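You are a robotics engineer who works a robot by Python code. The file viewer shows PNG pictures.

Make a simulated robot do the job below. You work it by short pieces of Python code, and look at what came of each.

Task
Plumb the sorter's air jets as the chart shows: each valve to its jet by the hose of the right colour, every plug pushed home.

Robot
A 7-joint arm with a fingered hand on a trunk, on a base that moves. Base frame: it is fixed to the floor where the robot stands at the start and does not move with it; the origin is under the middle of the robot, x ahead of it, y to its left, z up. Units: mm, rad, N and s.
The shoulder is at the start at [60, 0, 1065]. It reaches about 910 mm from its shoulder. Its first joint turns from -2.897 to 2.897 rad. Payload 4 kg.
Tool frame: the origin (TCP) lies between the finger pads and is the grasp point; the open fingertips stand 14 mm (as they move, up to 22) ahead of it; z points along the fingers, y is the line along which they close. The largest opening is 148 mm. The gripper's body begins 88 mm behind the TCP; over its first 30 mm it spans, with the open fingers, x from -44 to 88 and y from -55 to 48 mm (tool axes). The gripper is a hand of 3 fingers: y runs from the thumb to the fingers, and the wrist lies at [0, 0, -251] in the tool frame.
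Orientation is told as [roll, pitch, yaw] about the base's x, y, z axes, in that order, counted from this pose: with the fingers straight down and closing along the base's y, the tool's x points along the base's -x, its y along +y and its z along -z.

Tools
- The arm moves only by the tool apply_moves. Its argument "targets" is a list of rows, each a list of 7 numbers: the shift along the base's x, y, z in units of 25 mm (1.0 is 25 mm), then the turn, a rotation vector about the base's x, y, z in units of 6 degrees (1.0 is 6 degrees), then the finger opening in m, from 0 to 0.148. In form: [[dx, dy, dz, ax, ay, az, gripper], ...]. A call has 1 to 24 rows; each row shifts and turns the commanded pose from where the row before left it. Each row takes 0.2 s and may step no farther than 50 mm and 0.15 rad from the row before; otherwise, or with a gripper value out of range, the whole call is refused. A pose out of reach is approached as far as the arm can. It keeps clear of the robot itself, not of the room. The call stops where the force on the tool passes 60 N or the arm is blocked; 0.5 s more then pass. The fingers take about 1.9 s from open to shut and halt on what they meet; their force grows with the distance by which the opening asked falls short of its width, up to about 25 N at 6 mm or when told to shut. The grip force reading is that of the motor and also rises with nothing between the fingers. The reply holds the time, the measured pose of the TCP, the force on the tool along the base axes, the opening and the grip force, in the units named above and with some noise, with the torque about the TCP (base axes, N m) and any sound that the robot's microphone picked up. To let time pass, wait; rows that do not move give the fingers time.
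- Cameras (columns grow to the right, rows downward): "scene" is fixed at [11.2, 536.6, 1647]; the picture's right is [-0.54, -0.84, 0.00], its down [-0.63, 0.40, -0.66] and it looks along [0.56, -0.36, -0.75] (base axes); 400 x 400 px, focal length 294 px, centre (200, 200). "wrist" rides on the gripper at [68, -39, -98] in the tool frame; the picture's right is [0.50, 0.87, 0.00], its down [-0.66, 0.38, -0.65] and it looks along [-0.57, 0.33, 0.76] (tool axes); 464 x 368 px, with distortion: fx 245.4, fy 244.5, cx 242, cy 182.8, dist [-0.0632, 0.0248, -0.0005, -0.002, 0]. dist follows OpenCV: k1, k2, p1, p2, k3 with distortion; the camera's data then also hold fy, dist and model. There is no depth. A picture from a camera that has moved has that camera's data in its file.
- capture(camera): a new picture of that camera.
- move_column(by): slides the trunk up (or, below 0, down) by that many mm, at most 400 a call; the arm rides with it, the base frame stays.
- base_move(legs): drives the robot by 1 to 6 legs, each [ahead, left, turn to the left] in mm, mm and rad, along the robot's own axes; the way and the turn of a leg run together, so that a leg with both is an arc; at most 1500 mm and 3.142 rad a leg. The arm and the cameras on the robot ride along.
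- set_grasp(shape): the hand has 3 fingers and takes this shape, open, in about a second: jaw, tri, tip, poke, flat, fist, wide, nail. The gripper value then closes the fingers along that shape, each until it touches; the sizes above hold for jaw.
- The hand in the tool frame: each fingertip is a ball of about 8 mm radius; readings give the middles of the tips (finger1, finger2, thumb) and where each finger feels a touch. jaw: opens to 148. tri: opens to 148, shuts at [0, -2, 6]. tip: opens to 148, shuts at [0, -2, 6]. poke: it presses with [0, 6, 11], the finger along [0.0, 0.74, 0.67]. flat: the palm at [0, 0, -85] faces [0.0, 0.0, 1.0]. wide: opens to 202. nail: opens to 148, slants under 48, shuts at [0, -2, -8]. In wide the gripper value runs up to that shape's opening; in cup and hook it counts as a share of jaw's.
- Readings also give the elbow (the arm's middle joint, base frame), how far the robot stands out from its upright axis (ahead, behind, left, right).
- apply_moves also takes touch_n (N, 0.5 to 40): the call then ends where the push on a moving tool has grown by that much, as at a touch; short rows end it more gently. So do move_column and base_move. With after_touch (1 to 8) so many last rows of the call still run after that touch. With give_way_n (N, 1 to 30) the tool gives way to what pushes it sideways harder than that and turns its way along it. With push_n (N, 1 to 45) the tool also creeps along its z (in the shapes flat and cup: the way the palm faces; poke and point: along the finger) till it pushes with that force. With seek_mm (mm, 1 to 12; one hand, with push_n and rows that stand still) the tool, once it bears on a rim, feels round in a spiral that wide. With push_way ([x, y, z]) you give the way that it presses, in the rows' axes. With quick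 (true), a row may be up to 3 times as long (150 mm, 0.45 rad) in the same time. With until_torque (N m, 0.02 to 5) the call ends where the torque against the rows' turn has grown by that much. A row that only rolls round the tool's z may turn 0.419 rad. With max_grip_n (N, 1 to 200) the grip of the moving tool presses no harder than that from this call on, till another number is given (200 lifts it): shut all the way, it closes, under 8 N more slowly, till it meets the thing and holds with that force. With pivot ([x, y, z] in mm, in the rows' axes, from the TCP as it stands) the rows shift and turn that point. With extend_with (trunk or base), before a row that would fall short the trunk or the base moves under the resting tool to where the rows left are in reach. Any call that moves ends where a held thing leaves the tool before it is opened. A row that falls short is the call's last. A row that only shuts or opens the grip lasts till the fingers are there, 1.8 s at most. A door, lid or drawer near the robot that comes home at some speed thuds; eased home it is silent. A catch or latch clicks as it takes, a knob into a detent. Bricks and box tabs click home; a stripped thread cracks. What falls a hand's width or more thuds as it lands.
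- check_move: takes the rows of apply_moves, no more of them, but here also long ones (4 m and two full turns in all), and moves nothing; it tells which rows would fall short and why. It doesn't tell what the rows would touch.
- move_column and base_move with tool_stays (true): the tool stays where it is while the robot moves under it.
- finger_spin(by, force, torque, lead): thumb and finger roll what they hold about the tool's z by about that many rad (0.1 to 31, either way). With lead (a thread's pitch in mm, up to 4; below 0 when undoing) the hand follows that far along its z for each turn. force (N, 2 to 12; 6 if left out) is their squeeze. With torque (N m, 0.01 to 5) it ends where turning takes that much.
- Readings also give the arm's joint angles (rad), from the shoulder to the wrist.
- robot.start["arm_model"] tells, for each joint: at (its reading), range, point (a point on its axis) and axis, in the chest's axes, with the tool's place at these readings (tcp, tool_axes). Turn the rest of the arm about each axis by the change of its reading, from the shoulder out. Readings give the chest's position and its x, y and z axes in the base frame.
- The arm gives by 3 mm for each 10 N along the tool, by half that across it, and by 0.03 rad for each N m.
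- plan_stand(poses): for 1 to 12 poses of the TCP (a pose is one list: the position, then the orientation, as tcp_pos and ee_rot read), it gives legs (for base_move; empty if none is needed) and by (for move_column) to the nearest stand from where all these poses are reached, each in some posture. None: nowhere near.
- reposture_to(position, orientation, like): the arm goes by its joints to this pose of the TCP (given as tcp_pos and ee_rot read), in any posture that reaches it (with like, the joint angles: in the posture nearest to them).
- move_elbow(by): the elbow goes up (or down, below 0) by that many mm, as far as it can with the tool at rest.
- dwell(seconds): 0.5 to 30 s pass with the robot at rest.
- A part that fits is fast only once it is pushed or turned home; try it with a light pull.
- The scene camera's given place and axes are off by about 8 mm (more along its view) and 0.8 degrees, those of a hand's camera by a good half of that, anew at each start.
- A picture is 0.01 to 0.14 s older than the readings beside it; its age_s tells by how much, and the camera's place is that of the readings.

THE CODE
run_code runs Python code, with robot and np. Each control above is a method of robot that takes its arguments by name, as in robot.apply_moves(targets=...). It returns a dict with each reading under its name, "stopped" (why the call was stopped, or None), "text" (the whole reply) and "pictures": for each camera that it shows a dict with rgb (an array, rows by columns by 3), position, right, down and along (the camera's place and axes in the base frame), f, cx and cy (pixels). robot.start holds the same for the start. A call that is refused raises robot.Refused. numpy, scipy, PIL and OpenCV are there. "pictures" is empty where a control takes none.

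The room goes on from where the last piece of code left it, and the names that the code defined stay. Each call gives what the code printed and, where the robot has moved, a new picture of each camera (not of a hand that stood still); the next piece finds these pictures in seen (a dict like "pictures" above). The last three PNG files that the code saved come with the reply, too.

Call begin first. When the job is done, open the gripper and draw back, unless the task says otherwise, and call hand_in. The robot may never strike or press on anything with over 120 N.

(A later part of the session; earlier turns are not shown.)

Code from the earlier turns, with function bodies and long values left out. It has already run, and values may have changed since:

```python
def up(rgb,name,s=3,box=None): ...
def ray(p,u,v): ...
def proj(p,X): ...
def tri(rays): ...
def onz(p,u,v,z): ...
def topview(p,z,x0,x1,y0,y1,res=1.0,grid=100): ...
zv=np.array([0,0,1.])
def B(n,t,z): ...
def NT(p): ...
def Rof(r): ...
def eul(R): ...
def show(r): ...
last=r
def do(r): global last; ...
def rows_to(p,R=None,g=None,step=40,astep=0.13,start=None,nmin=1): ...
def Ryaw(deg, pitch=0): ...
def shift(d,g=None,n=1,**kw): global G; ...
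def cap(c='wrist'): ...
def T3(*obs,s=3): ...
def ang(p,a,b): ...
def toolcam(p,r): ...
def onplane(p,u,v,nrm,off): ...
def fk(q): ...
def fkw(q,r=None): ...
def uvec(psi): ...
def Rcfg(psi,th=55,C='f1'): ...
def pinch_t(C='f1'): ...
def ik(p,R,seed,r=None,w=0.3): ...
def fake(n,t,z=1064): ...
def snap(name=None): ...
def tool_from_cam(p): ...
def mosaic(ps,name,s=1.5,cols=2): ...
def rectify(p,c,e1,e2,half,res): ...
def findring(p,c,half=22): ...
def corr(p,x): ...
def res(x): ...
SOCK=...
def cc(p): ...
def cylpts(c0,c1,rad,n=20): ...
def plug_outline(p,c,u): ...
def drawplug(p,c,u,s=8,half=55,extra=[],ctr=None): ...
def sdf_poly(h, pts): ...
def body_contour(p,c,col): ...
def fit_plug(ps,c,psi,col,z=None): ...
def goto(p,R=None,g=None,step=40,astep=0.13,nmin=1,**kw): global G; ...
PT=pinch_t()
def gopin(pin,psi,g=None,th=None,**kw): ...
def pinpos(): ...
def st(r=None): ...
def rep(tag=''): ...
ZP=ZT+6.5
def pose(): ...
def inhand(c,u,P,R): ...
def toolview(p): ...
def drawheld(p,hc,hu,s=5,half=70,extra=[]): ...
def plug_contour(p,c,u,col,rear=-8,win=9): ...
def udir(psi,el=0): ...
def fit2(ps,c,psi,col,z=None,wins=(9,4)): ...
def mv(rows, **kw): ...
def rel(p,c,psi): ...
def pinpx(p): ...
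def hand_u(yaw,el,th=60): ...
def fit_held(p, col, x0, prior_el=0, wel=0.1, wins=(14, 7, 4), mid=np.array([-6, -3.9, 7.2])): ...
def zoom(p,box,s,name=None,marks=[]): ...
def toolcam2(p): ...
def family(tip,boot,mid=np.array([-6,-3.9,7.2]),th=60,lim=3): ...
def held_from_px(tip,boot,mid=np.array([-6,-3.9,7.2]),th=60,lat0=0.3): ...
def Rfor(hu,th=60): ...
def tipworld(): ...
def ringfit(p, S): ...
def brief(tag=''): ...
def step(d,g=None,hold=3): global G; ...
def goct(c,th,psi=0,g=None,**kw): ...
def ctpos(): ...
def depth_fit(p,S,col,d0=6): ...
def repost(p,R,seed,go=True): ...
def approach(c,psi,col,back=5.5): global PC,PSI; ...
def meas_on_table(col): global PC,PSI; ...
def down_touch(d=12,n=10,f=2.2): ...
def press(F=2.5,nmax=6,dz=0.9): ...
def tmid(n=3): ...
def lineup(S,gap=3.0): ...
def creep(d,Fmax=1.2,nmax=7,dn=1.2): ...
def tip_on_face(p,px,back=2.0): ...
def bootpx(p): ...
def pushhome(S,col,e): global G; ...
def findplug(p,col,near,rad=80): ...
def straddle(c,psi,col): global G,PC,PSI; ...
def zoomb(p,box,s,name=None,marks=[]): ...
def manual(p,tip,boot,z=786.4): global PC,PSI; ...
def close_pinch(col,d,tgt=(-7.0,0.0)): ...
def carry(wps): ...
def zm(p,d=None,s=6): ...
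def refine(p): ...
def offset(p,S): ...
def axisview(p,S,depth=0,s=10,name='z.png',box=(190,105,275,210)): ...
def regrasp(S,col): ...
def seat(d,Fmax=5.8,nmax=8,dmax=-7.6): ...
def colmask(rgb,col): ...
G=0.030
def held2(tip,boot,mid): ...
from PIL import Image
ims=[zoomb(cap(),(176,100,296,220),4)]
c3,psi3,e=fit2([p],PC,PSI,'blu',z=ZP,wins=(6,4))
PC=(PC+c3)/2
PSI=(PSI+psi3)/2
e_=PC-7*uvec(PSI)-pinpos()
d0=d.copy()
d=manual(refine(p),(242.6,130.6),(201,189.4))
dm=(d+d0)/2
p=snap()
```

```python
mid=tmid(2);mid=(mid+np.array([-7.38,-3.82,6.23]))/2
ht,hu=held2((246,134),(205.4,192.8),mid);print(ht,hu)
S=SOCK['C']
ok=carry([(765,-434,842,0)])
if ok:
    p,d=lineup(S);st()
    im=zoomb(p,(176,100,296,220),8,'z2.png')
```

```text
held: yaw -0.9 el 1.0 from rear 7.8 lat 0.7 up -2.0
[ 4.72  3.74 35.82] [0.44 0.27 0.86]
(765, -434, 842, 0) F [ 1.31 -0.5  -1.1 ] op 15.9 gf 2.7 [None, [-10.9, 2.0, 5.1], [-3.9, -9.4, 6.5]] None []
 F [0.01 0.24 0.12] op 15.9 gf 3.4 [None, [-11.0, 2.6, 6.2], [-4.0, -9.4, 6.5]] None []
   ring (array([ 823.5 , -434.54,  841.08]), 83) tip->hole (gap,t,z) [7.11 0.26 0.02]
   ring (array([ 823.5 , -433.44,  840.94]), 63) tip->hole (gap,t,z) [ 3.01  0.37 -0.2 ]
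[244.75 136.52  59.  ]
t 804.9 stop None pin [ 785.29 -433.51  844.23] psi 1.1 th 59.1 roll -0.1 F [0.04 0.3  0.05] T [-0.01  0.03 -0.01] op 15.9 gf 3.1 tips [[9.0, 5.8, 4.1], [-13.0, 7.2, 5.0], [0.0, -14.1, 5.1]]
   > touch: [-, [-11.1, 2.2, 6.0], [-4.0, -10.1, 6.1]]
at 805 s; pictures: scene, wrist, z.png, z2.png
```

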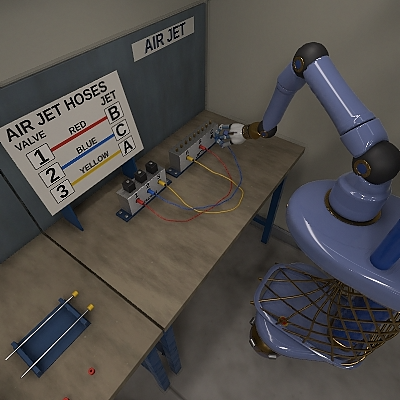

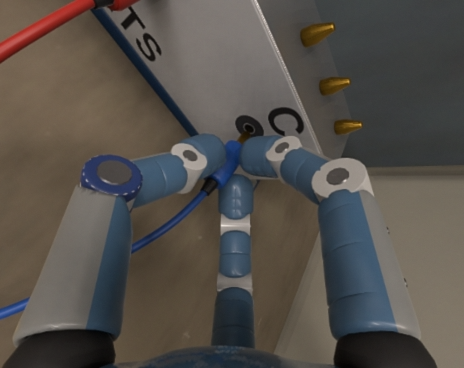

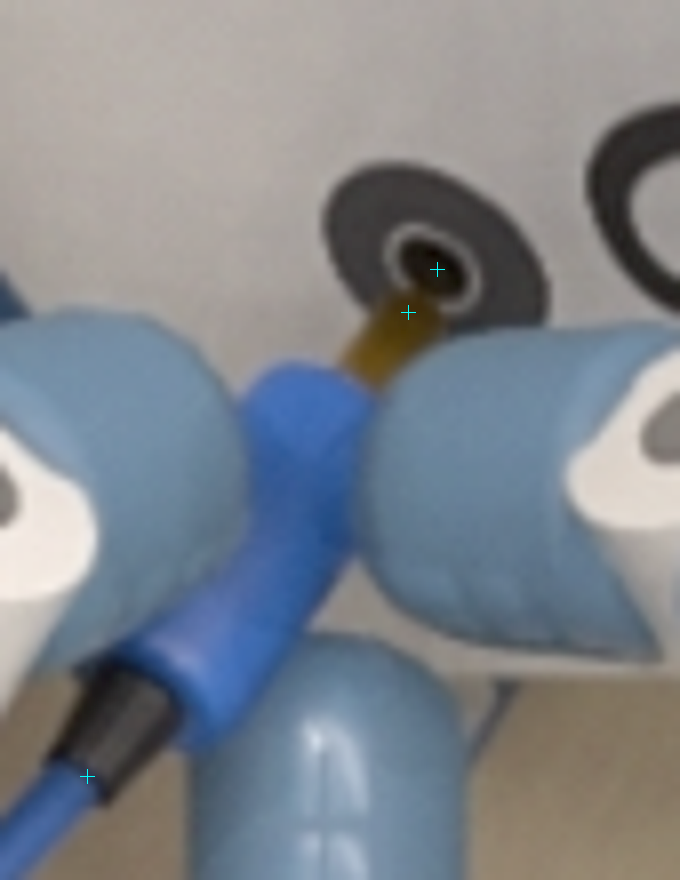

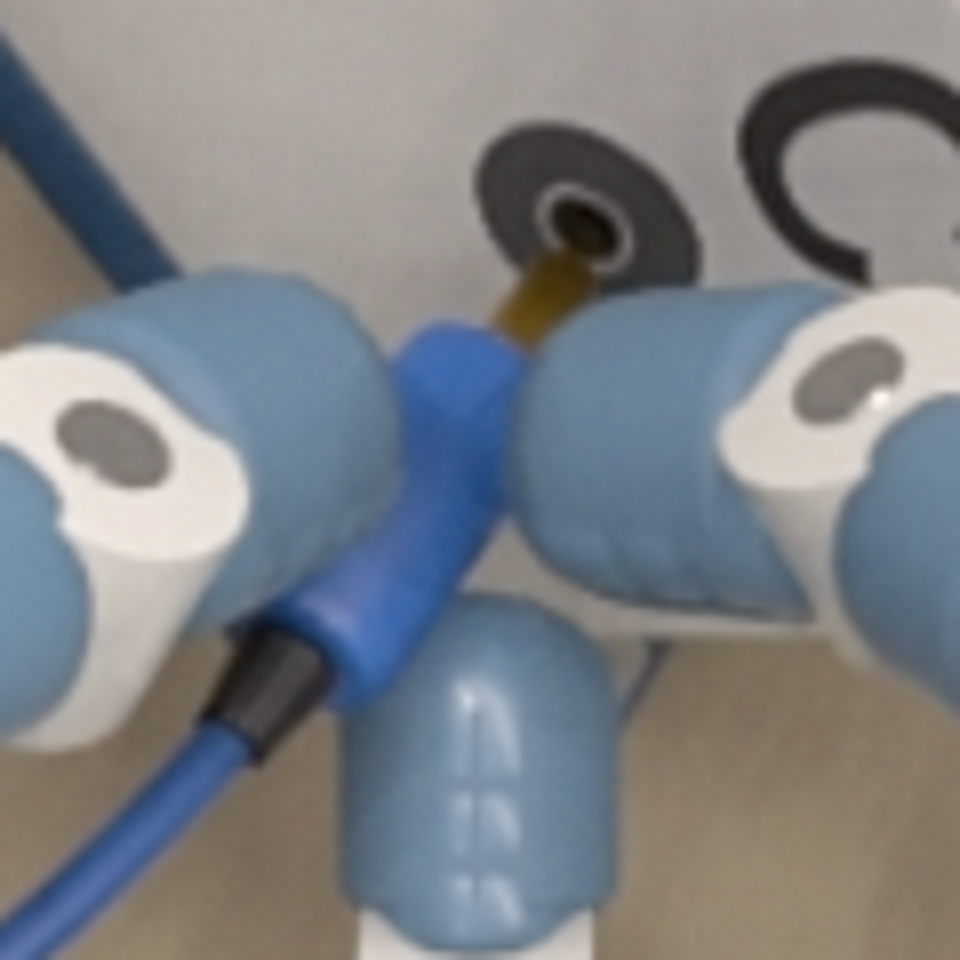

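```python
p,d=creep(d,Fmax=1.2,nmax=4,dn=1.2)
a=axisview(p,S,1.8,s=9,name='z.png',box=(185,105,275,205))
```

```text
0 F [ 0.06  0.02 -0.23] op 15.9 gf 3.0 [None, [-11.1, 2.3, 6.2], [-4.0, -10.3, 5.5]] None []
   ring (array([ 823.5 , -433.79,  841.15]), 58) tip->hole (gap,t,z) [ 2.52 -0.65 -0.1 ]
1 F [ 0.08 -0.22 -0.48] op 15.9 gf 2.7 [None, [-10.7, 2.5, 6.2], [-4.0, -9.8, 6.7]] None []
   ring (array([ 823.5 , -434.04,  840.55]), 56) tip->hole (gap,t,z) [ 0.85 -0.29  0.29]
2 F [-0.26 -0.05  0.13] op 15.9 gf 2.8 [None, [-11.0, 1.7, 6.1], [-4.0, -10.3, 6.0]] None []
   ring (array([ 823.5 , -433.52,  841.11]), 54) tip->hole (gap,t,z) [-0.17 -0.82 -0.4 ]
3 F [-0.09  0.09 -0.08] op 15.9 gf 3.0 [None, [-11.7, 2.5, 5.6], [-4.2, -10.2, 6.2]] None []
   ring (array([ 823.5 , -434.12,  840.12]), 53) tip->hole (gap,t,z) [-1.35 -0.58 -0.73]
at 809 s; pictures: scene, wrist, m.png, z.png
```

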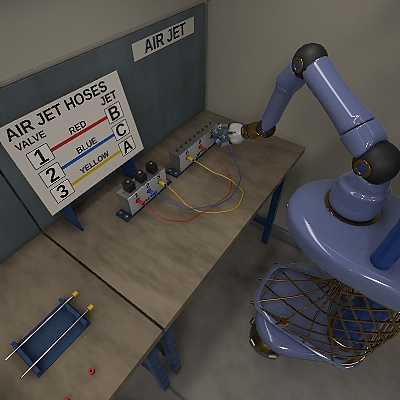

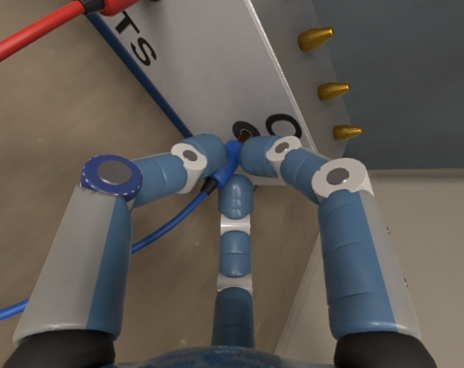

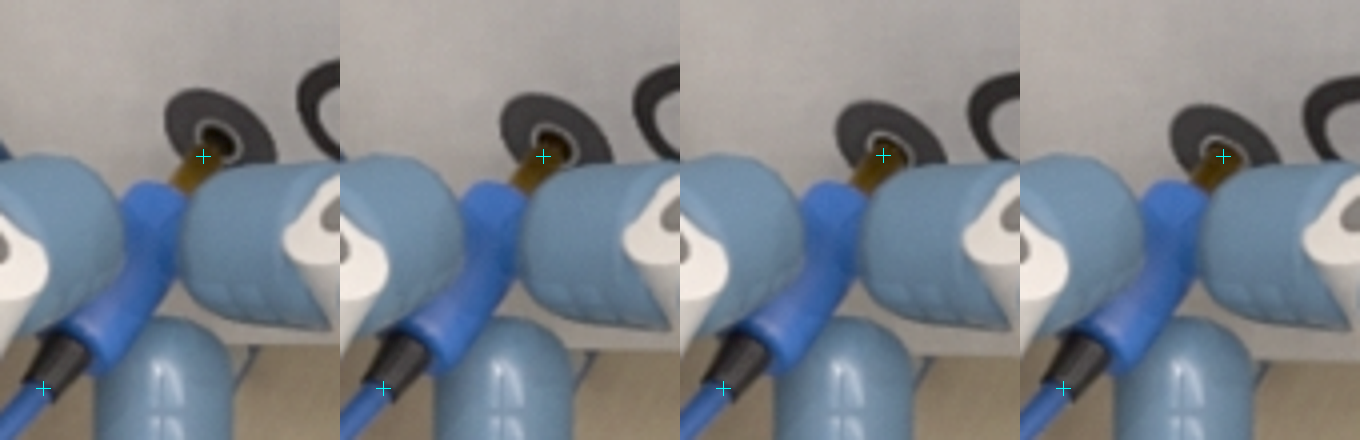

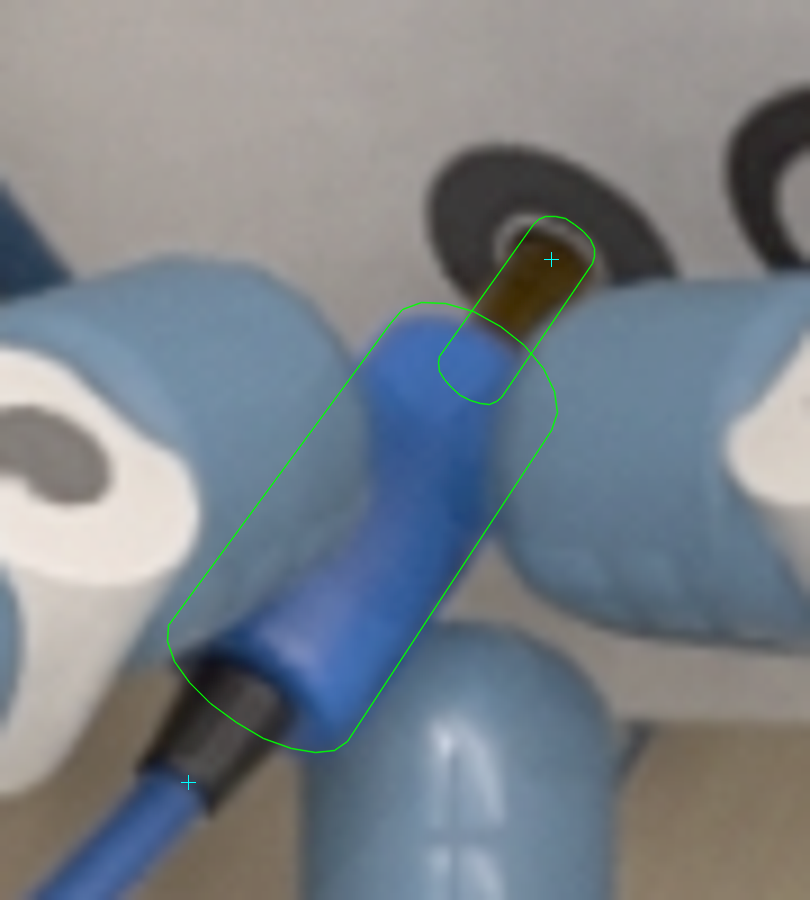

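```python
p,d=seat(d,Fmax=5.8,nmax=5)
a=axisview(p,S,4.5,s=9,name='z.png',box=(185,105,275,205))
```

```text
cap5 F [-0.42  0.01 -0.29] op 13.4 gf 4.9 [None, [-9.9, 0.6, 5.7], [-4.5, -9.5, 7.0]] None []
0 F [-0.28  0.47 -0.23] op 13.3 gf 3.5 [None, [-10.7, 0.8, 6.2], [-4.9, -9.7, 6.9]] None []
   ring (array([ 823.5 , -434.08,  840.23]), 56) tip->hole (gap,t,z) [-1.4  -0.57 -0.53]
1 F [-0.42  0.12  0.1 ] op 14.1 gf 3.0 [None, [-11.5, 1.0, 6.0], [-5.4, -10.4, 7.6]] None []
   ring (array([ 823.5 , -434.44,  840.45]), 51) tip->hole (gap,t,z) [-2.2   0.27 -0.05]
2 F [-1.76  0.04 -0.31] op 13.1 gf 3.7 [None, [-11.5, 1.1, 7.5], [-4.8, -9.6, 6.5]] None []
   ring (array([ 823.5 , -434.62,  839.33]), 51) tip->hole (gap,t,z) [-2.91  0.4   0.11]
3 F [-1.92  0.08 -0.1 ] op 13.0 gf 2.5 [None, [-11.1, 0.5, 6.0], [-4.7, -9.1, 7.2]] None []
   ring (array([ 823.5 , -434.01,  841.  ]), 51) tip->hole (gap,t,z) [-4.59  0.88  0.72]
4 F [-1.71 -0.18  0.2 ] op 13.2 gf 3.3 [None, [-11.1, 0.8, 6.8], [-4.9, -9.2, 6.8]] None []
   ring (array([ 823.5 , -434.3 ,  840.11]), 51) tip->hole (gap,t,z) [-4.9  -0.18 -1.13]
at 815 s; pictures: scene, wrist, m.png, z.png
```

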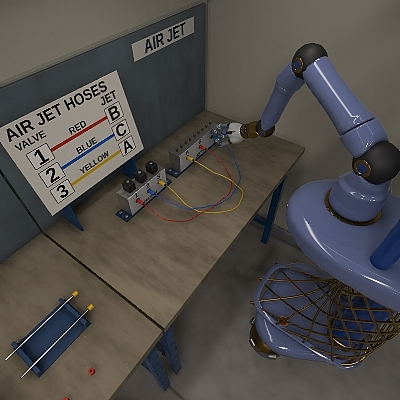

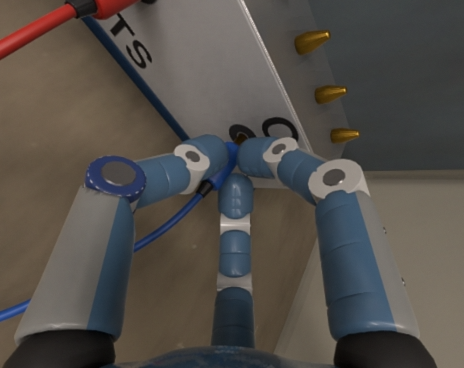

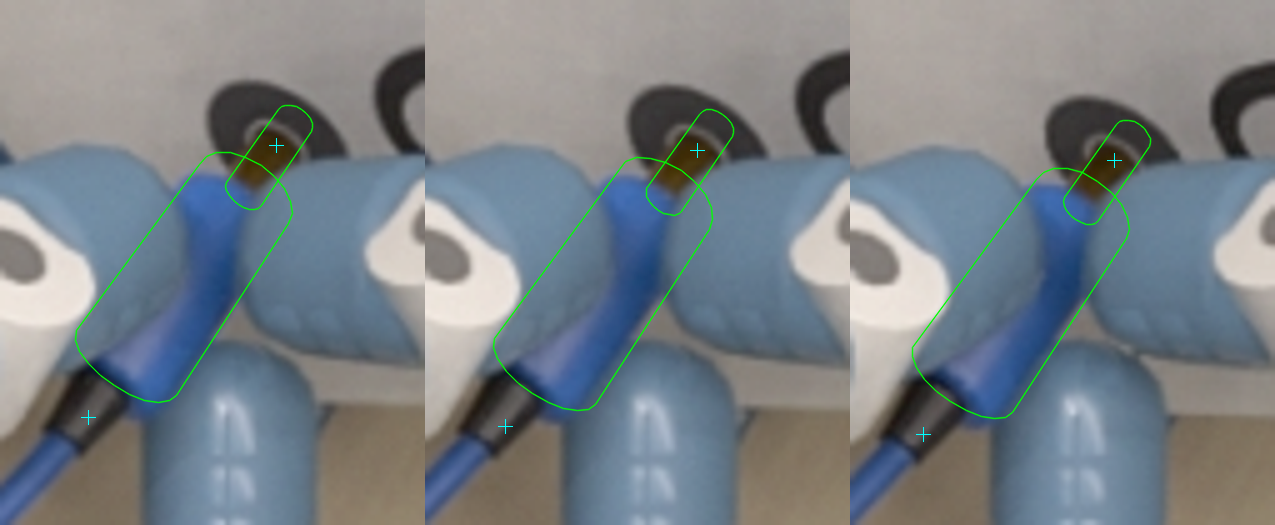

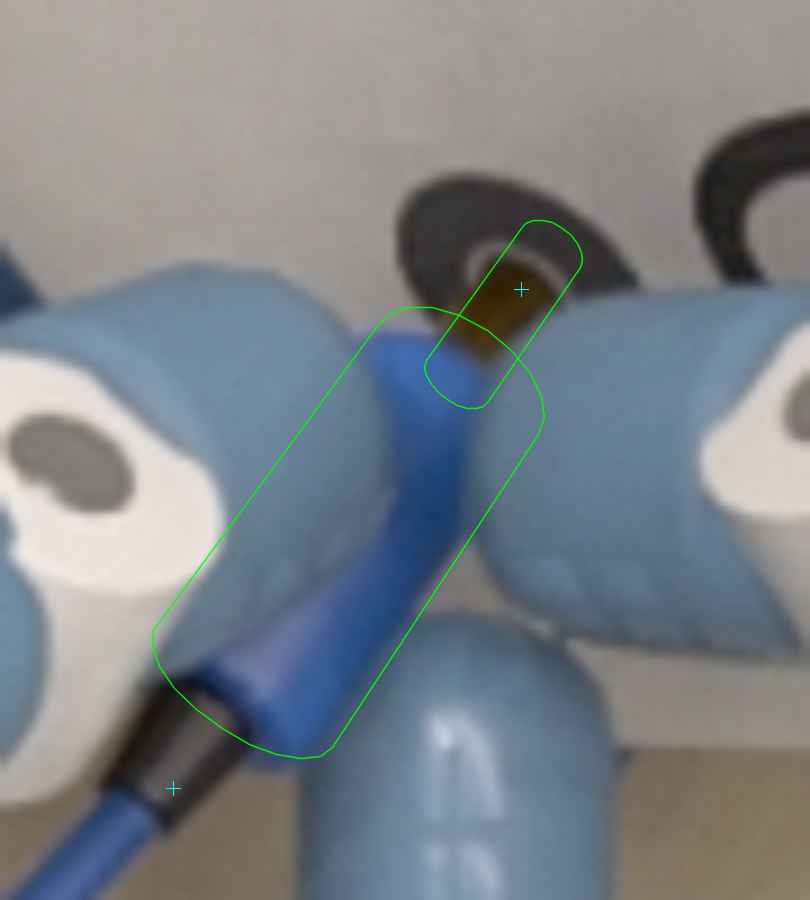

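```python
st();print(last.get('shape'))
rows=[list(B(-2,0,0)/25)+[0,0,0,G]]*3+[list(B(-3,0,-4)/25)+[0,0,0,G]]+[list(B(-5,0,-8.4)/25)+[0,0,0,G]]*5+[[0,0,0,0,0,0,G]]*1
r=do(robot.apply_moves(targets=rows));st()
if last.get('touch') and last['touch'][1] is not None:
    r=down_touch(10,8);st()
ims=[zoomb(cap(),(176,100,296,220),4)]
r=step([0,0,0],g=0.022,hold=4);brief('22')
r=step([0,0,2],g=0.030,hold=4);brief('30');p=snap();st()
ims.append(zoomb(p,(176,100,296,220),4));mosaic(ims,'m.png',1)
im=zoomb(p,(176,100,296,220),8,'z.png')
```

```text
t 814.6 stop None pin [ 793.2  -433.85  844.36] psi 1.1 th 59.1 roll -0.1 F [-1.71 -0.18  0.2 ] T [-0.03  0.01 -0.01] op 13.2 gf 3.3 tips [[9.1, 5.0, 4.7], [-11.7, 6.3, 4.7], [-0.4, -13.2, 5.7]]
   > touch: [-, [-11.1, 0.8, 6.8], [-4.9, -9.2, 6.8]]
jaw
t 816.6 stop stopped in row 8: the held thing left the tool; the commanded pose is now the measured one pin [ 773.96 -432.92  820.16] psi 1.0 th 59.1 roll -0.1 F [ 0.1  -0.57 -0.6 ] T [-0.   -0.01 -0.01] op 11.5 gf 0.1 tips [[11.7, 7.0, 5.6], [-12.3, 7.2, 5.6], [0.3, -13.9, 5.6]]
   > stopped in row 8: the held thing left the tool; the commanded pose is now the measured one
22 F [ 0.14 -0.16  0.03] op 21.2 gf 0.0 None None []
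30 F [ 0.26  0.29 -0.35] op 28.5 gf 0.1 None None []
t 820.3 stop None pin [ 774.43 -432.83  822.29] psi 1.1 th 59.2 roll -0.1 F [-0.16 -0.39  0.07] T [0.02 0.02 0.01] op 28.5 gf 0.1 tips [[19.0, 11.3, 5.6], [-20.2, 11.3, 5.8], [0.3, -22.6, 6.1]]
at 820 s; pictures: scene, wrist, m.png, z.png
```

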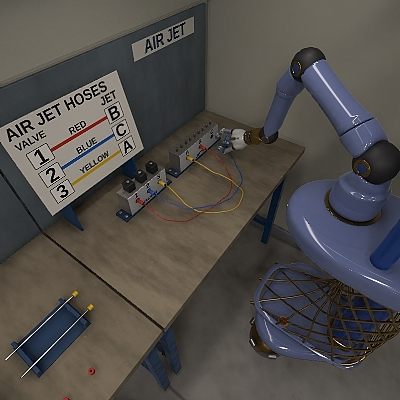

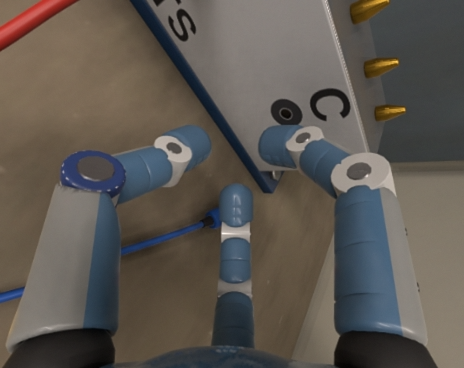

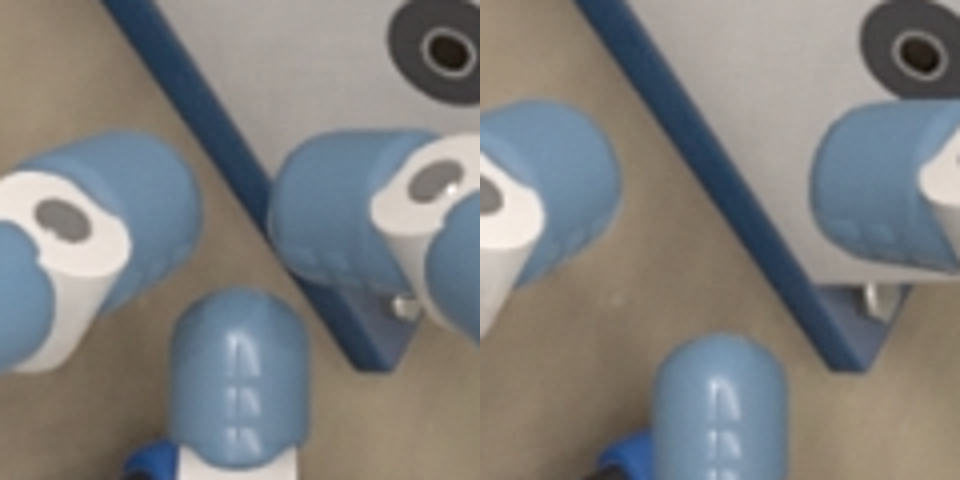

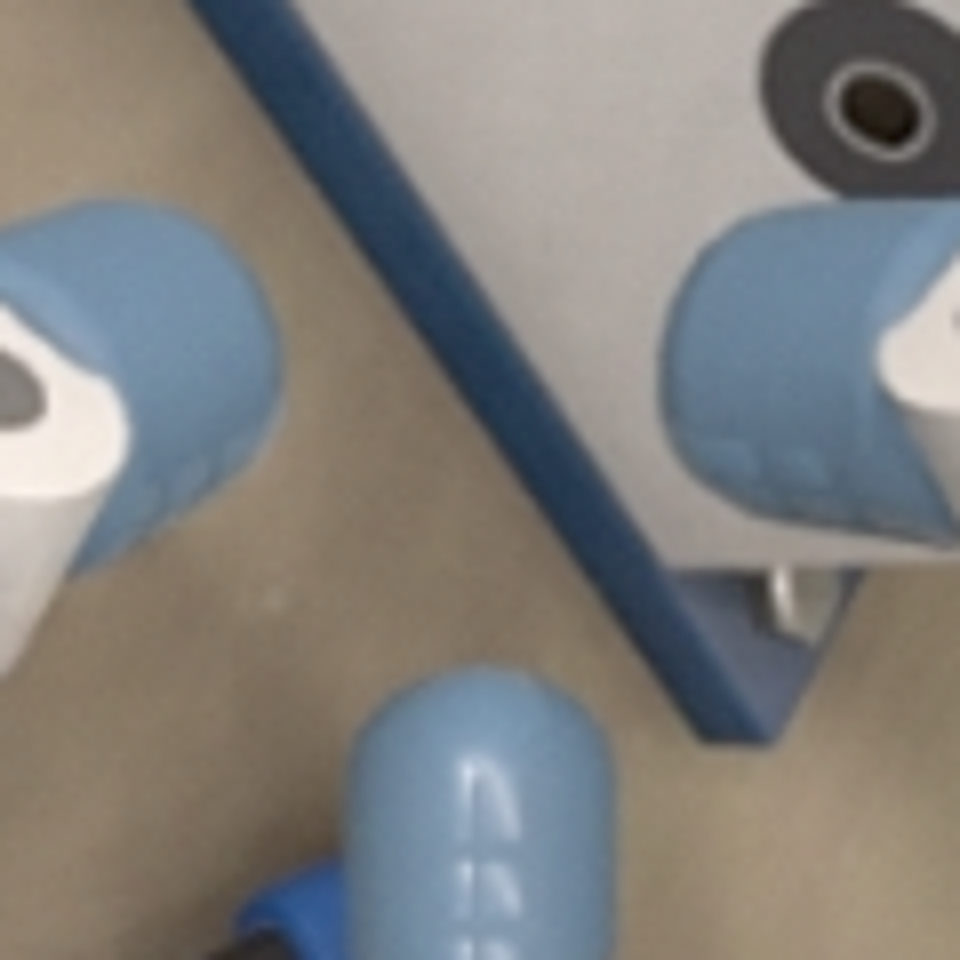

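```python
r=gopin(B(745,-450,850),-10,g=0.06,step=15);p=snap();st()
c=findplug(p,'blu',B(780,-470,786));print(NT(c))
up(p['rgb'],'w.png',3)
up(cap('scene')['rgb'],'s.png',4,(90,110,320,320))
```

```text
t 821.9 stop None pin [ 744.83 -450.42  850.1 ] psi -10.1 th 60.0 roll 0.1 F [-0.09  0.16  0.19] T [ 0.01 -0.01  0.01] op 58.4 gf 0.1 tips [[33.3, 19.2, 6.7], [-32.3, 18.7, 6.1], [0.5, -37.6, 6.4]]
[array([ 709.5 , -386.03,  786.5 ]), array([ 777.41, -480.54,  786.5 ]), array([ 719.67, -407.86,  786.5 ])]
[ 777.41 -480.54  786.5 ]
at 822 s; pictures: scene, wrist, w.png, s.png
```

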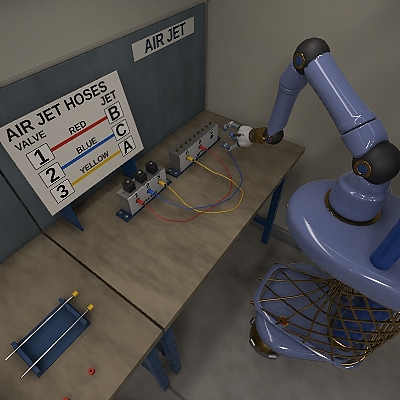

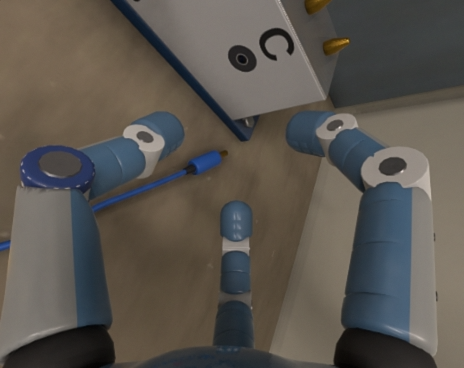

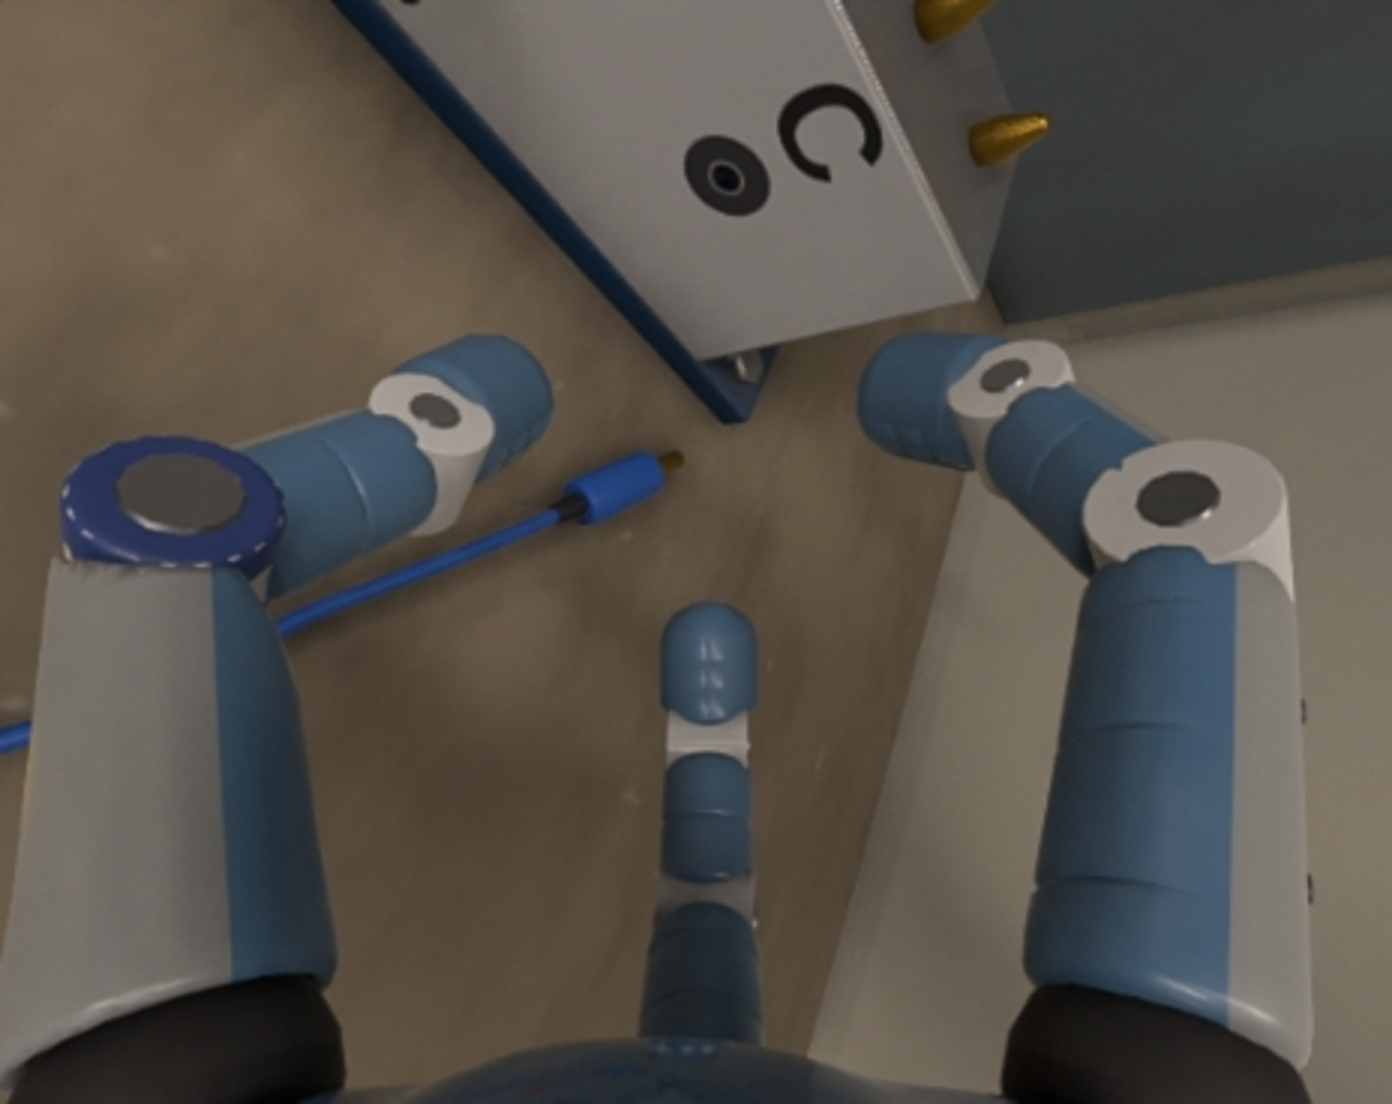

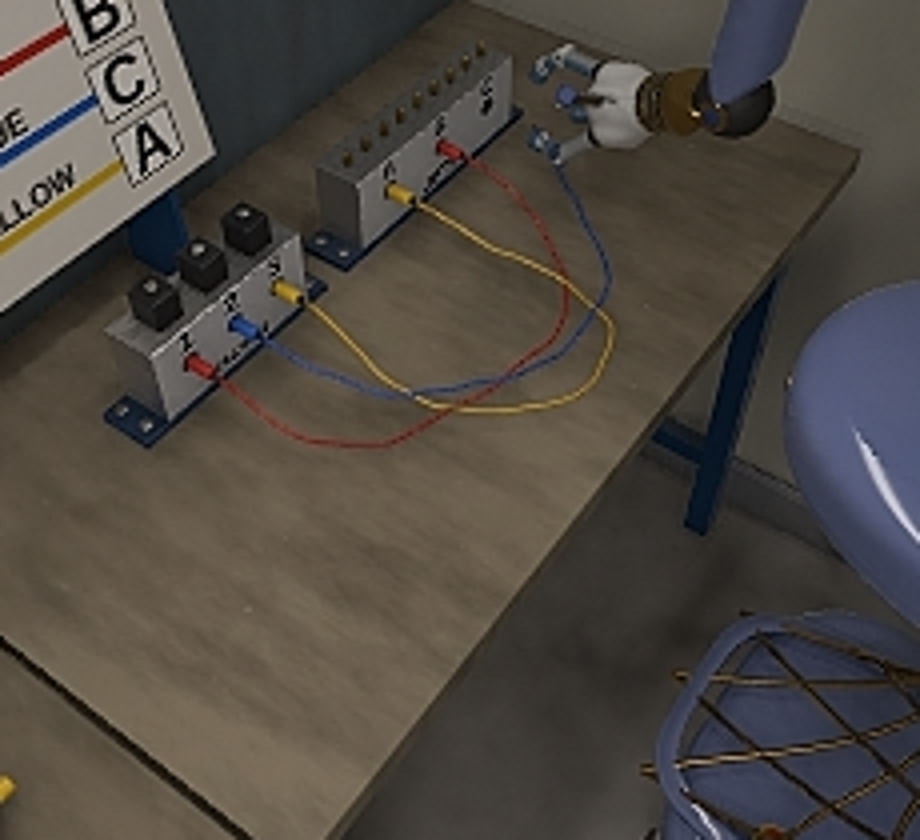

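```python
d=manual(refine(p),(226,153),(185.5,171.5))
c2,psi2,e=fit2([refine(p)],PC,PSI,'blu',z=ZP,wins=(8,4));print(NT(c2),psi2,e)
PC=(PC+c2)/2;PSI=(PSI+psi2)/2
THETA=53
R=Rcfg(PSI,THETA)
rows=rows_to(PC-7*uvec(PSI)+50*zv-R@PT,R,0.05,25,0.12,start=pose())
print(robot.check_move(targets=rows)['text'][:400])
r=gopin(PC-7*uvec(PSI)+50*zv,PSI,g=0.05,step=20,astep=0.1);p=snap();st()
c2,psi2,e=fit2([refine(p)],PC,PSI,'blu',z=ZP,wins=(10,6,4));print(NT(c2),psi2,e)
Image.fromarray(drawplug(refine(p),c2,uvec(psi2),s=7,half=60)).save('z.png')
up(cap('scene')['rgb'],'s.png',6,(170,100,300,230))
```

```text
len 48.7 [ 775.53 -480.69  786.4 ] -36.7 rel [-42.7    5.93  63.7 ]
[ 773.71 -479.08  786.5 ] -36.75373752141993 0.529674779920412
every row is in reach
fingertips at the last pose, as now bent (base frame): [[915.0, -176.0, 874.0], [873.0, -198.0, 829.0], [890.0, -135.0, 828.0]]
t 823.8 stop None pin [ 768.26 -475.91  837.1 ] psi -36.5 th 52.8 roll -0.3 F [-0.02  0.09 -0.28] T [ 0.01 -0.01  0.02] op 49.1 gf 0.2 tips [[28.5, 16.1, 6.7], [-29.0, 16.2, 6.2], [0.1, -33.8, 6.0]]
[ 773.21 -479.52  786.5 ] -35.35426490480428 1.7399605989146087
at 824 s; pictures: scene, wrist, z.png, s.png
```

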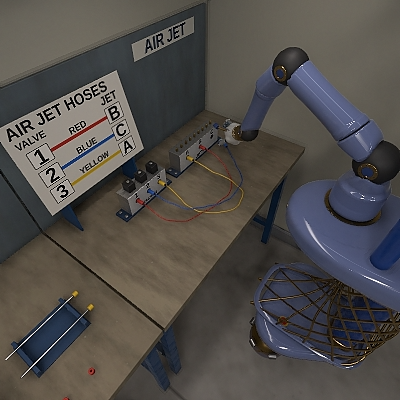

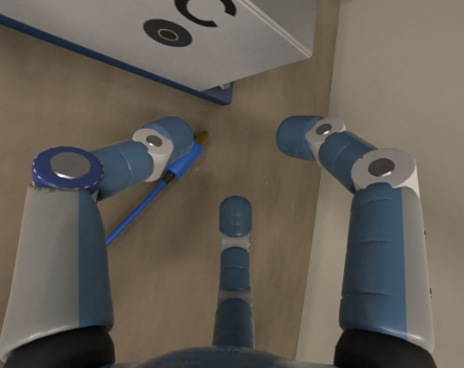

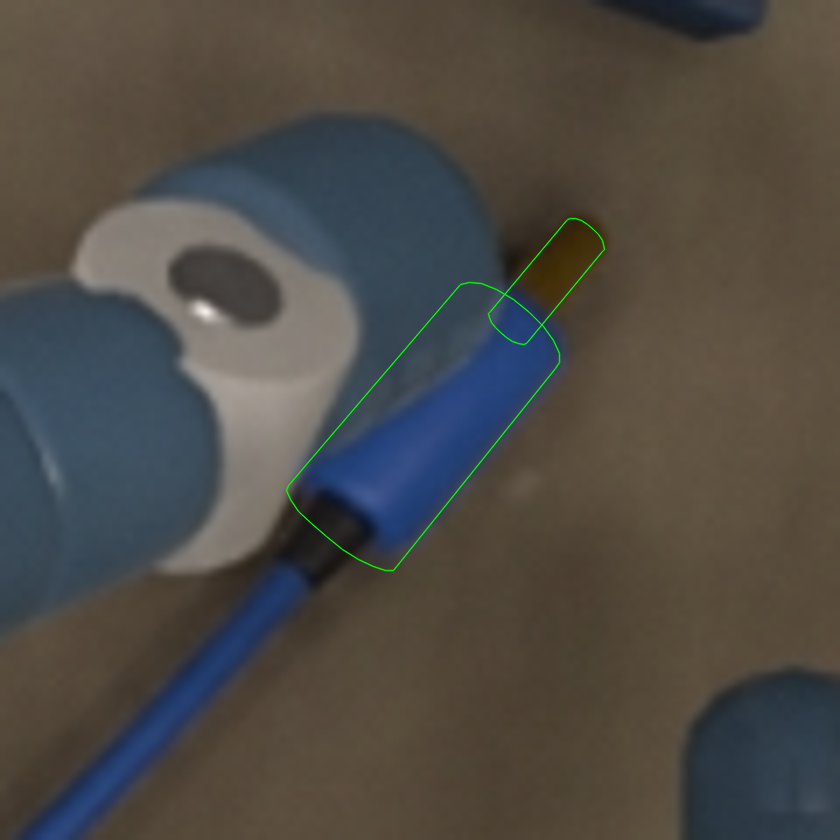

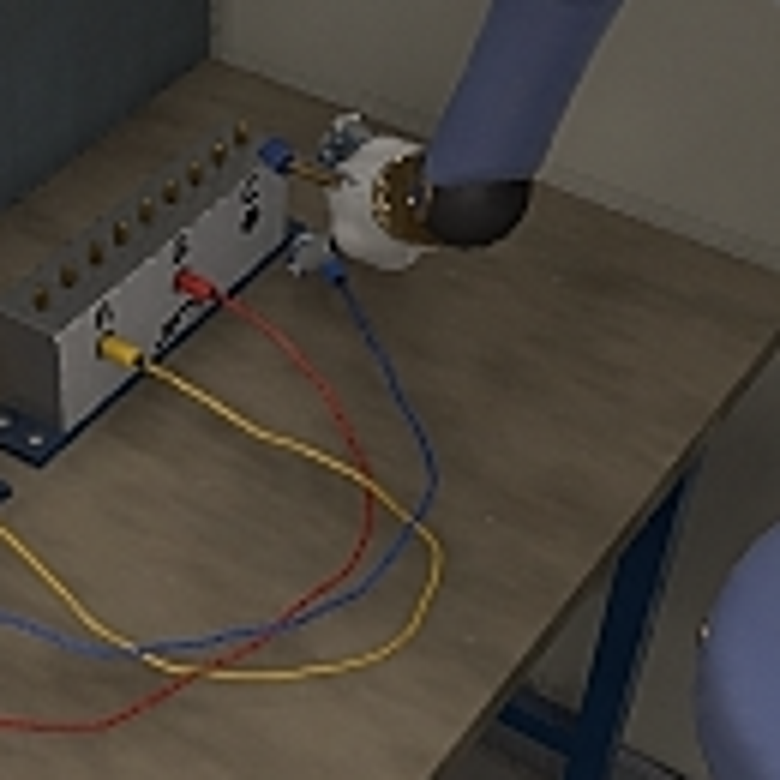

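```python
PC=(PC+c2)/2;PSI=(PSI+psi2)/2
r=do(robot.apply_moves(targets=[[0,0,0,0,0,0,0.030]]*3,max_grip_n=3));G=0.030
r=gopin(PC-7*uvec(PSI)+14*zv,PSI,step=12);r=step([0,0,0],hold=2);p=snap();st()
c3,psi3,e=fit2([p],PC,PSI,'blu',z=ZP,wins=(6,4));print('fit',NT(c3),psi3,e,'rel',rel(p,c3,psi3))
PC=(PC+c3)/2;PSI=(PSI+psi3)/2
e_=PC-7*uvec(PSI)-pinpos();r=shift([e_[0],e_[1],-3],n=2)
r=down_touch(10,8);st()
p,d=meas_on_table('blu')
im=zoomb(p,(176,100,296,220),8,'z.png')
```

```text
t 827.9 stop None pin [ 768.34 -474.45  799.28] psi -36.0 th 53.0 roll 0.4 F [-0.2  -0.17  0.17] T [ 0.   -0.02  0.01] op 29.7 gf 0.0 tips [[19.9, 10.3, 6.3], [-20.5, 11.7, 5.8], [0.0, -22.7, 6.0]]
fit [ 774.51 -479.25  786.5 ] -35.641227152910304 1.0892903638850104 rel [-6.38  0.59 12.63]
t 831.4 stop None pin [ 768.51 -476.44  790.98] psi -36.0 th 53.0 roll 0.3 F [-0.07  0.03  1.53] T [ 0.01 -0.    0.01] op 29.7 gf 0.0 tips [[19.9, 10.3, 6.3], [-20.5, 11.7, 5.8], [-0.2, -22.0, 6.4]]
   > touch: [-, -, [-4.5, -23.8, 15.9]]
table 779.2 fit [ 773.27 -479.7   785.66] -36.1 0.86 rel [-5.55 -0.54  5.34]
at 832 s; pictures: scene, wrist, z.png
```

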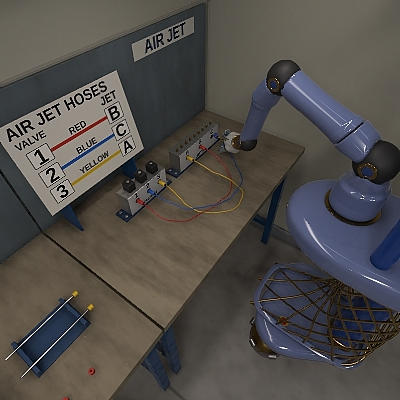

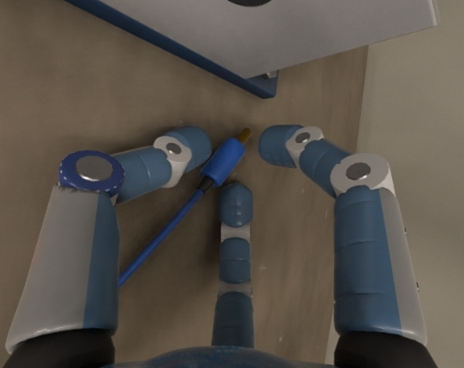

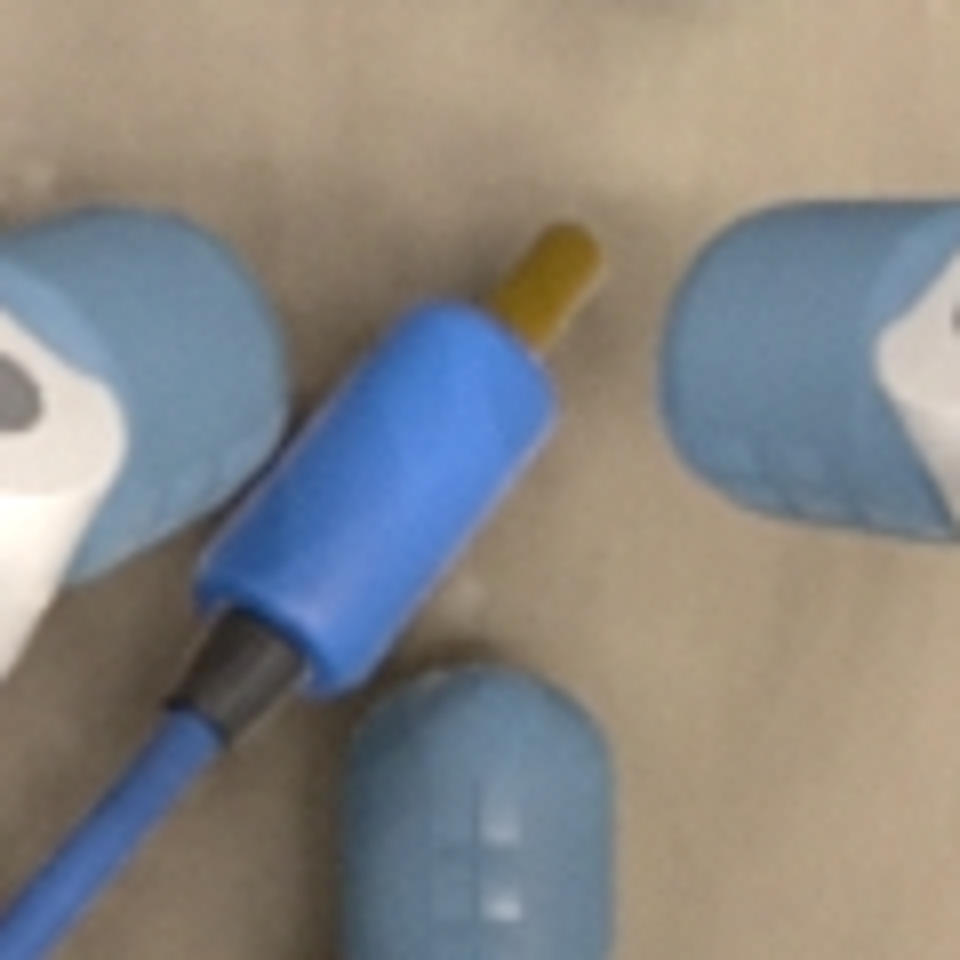

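```python
d0=d.copy();d=manual(refine(p),(176+575/8,100+243/8),(176+198/8,100+722/8));dm=(d+d0)/2;print(dm)
THETA=58
u=uvec(PSI);l=np.cross(zv,u)
pin=pinpos()+(-7.5-dm[0])*u+(0-dm[1])*l+1.2*zv
r=gopin(pin,PSI,nmin=2,astep=0.05);r=step([0,0,0],hold=1);st()
r=do(robot.apply_moves(targets=[[0,0,0,0,0,0,0.022]]*4,max_grip_n=1.5));G=0.022;brief('22')
r=step([0,0,-1.5],hold=3);brief('dn')
r=step([0,0,0],g=0.0,hold=8);brief('shut1.5');st()
for i in range(7):
    r=step([0,0,-0.9],hold=3);brief('z=%.1f'%pinpos()[2]);print(last['fingertips'])
    if r['mean force'][2]>4.0: break
p=snap();im=zoomb(p,(176,100,296,220),8,'z.png')
```

```text
len 49.1 [ 774.87 -479.93  786.4 ] -36.2 rel [-7.36 -0.99  4.8 ]
[-6.45 -0.76  5.07]
t 833.8 stop None pin [ 769.61 -476.03  792.19] psi -36.2 th 58.0 roll -0.1 F [0.15 0.32 0.04] T [-0.04 -0.01  0.01] op 28.9 gf 0.1 tips [[19.9, 10.3, 6.3], [-20.5, 11.7, 5.8], [-0.2, -22.0, 6.4]]
22 F [-0.01 -0.06 -0.06] op 23.1 gf 0.1 None None []
dn F [ 0.13 -0.35 -0.29] op 22.3 gf 0.1 None None []
shut1.5 F [-0.1   0.11 -0.09] op 9.4 gf 1.5 [None, [-10.8, 0.9, 7.6], [-4.1, -10.0, 6.9]] None []
t 838.4 stop None pin [ 769.17 -475.86  790.81] psi -36.3 th 57.9 roll -0.1 F [-0.1   0.11 -0.09] T [-0.01 -0.04  0.04] op 9.4 gf 1.5 tips [[3.3, 1.4, 5.4], [-11.6, 6.7, 6.0], [0.2, -14.4, 6.4]]
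   > touch: [-, [-10.8, 0.9, 7.6], [-4.1, -10.0, 6.9]]
z=789.6 F [-0.    0.02  1.5 ] op 9.5 gf 1.8 [[-2.2, -0.6, 8.4], [-10.9, 0.9, 6.5], [-5.1, -10.0, 6.2]] None []
[[3.5, 2.7, 5.2], [-11.2, 7.5, 5.3], [0.2, -14.4, 6.4]]
z=789.6 F [-0.03  0.24  2.77] op 10.1 gf 1.4 [[-2.0, 0.0, 9.3], [-10.2, 2.7, 7.1], [-4.5, -9.5, 7.2]] None []
[[3.5, 2.7, 5.2], [-11.0, 8.3, 5.4], [0.2, -14.4, 6.4]]
z=788.7 F [-0.03  0.22  4.76] op 10.2 gf 1.7 [[-0.7, -0.9, 8.2], [-10.6, 2.1, 7.4], [-5.3, -10.0, 7.2]] None []
[[4.0, 2.0, 5.5], [-11.0, 8.3, 5.4], [0.3, -13.9, 5.6]]
at 842 s; pictures: scene, wrist, z.png
```

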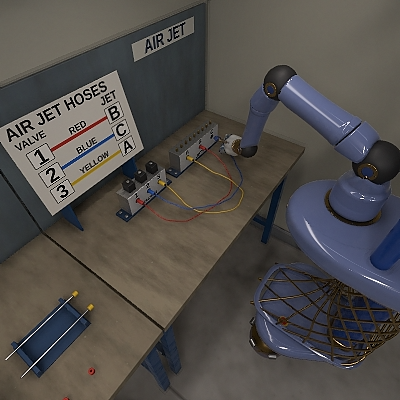

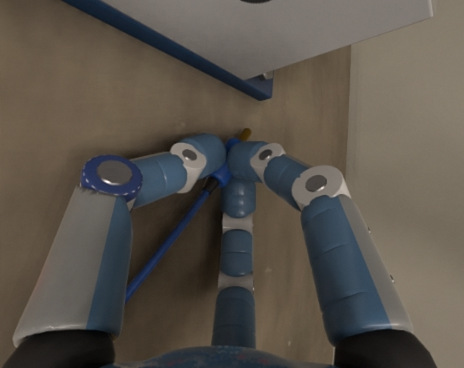

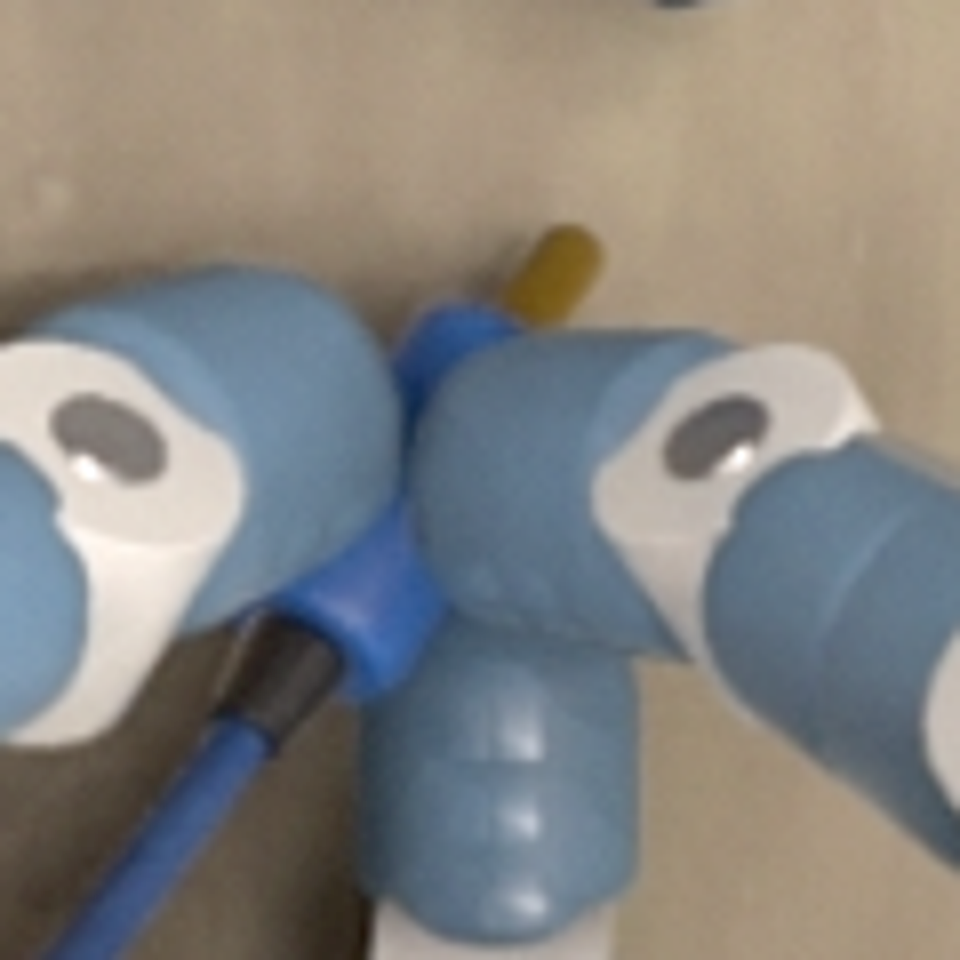

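```python
r=step([0,0,0],g=0.018,hold=4);brief('18');print(last['fingertips'])
r=step([0,0,0],g=0.0125,hold=5);brief('12.5');print(last['fingertips'])
for i in range(6):
    if last['mean force'][2]>4.5: break
    r=step([0,0,-0.9],hold=3);brief('z=%.1f'%pinpos()[2]);print(last['fingertips'])
r=do(robot.apply_moves(targets=[[0,0,0,0,0,0,G]]*5,max_grip_n=3));brief('cap3');print(last['fingertips'])
p=snap();st();im=zoomb(p,(176,100,296,220),8,'z.png')
```

```text
18 F [ 0.05 -0.26  0.69] op 18.9 gf 0.0 None None []
[[14.1, 8.0, 5.8], [-15.3, 9.8, 4.8], [0.0, -17.2, 5.7]]
12.5 F [-0.11 -0.02 -0.04] op 16.4 gf 1.5 [None, [-11.1, 1.0, 6.8], [-4.2, -10.8, 6.3]] None []
[[10.9, 6.9, 4.9], [-14.3, 8.5, 6.3], [1.1, -16.2, 6.3]]
z=788.4 F [0.98 0.57 2.2 ] op 16.2 gf 1.4 [None, [-11.2, 1.7, 6.1], [-4.5, -14.5, 10.6]] None []
[[10.7, 5.8, 4.7], [-12.5, 7.4, 5.1], [1.1, -16.2, 6.3]]
z=788.0 F [0.36 0.75 2.88] op 16.5 gf 1.0 [None, [-10.3, 2.0, 6.2], [-4.2, -14.5, 11.4]] None []
[[10.7, 5.8, 4.7], [-12.5, 7.4, 5.1], [0.8, -15.4, 4.9]]
z=786.5 F [0.05 0.64 4.77] op 16.9 gf 1.0 [None, [-9.7, 3.2, 5.4], [-4.2, -13.7, 11.1]] None []
[[10.7, 5.8, 4.7], [-12.5, 7.4, 5.1], [0.8, -15.4, 4.9]]
cap3 F [0.26 1.06 4.61] op 15.7 gf 2.6 [None, [-9.5, 1.5, 6.1], [-4.1, -13.2, 10.9]] None []
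[[9.7, 4.8, 3.7], [-12.3, 8.3, 5.2], [0.8, -15.4, 4.9]]
t 850.3 stop None pin [ 769.75 -474.66  786.44] psi -36.1 th 58.1 roll -0.2 F [-0.18  0.87  3.86] T [ 0.04 -0.03  0.02] op 15.7 gf 2.5 tips [[9.7, 4.8, 3.7], [-12.3, 8.3, 5.2], [0.8, -15.4, 4.9]]
   > touch: [-, [-9.4, 2.1, 6.1], [-4.0, -13.1, 11.2]]
at 850 s; pictures: scene, wrist, z.png
```

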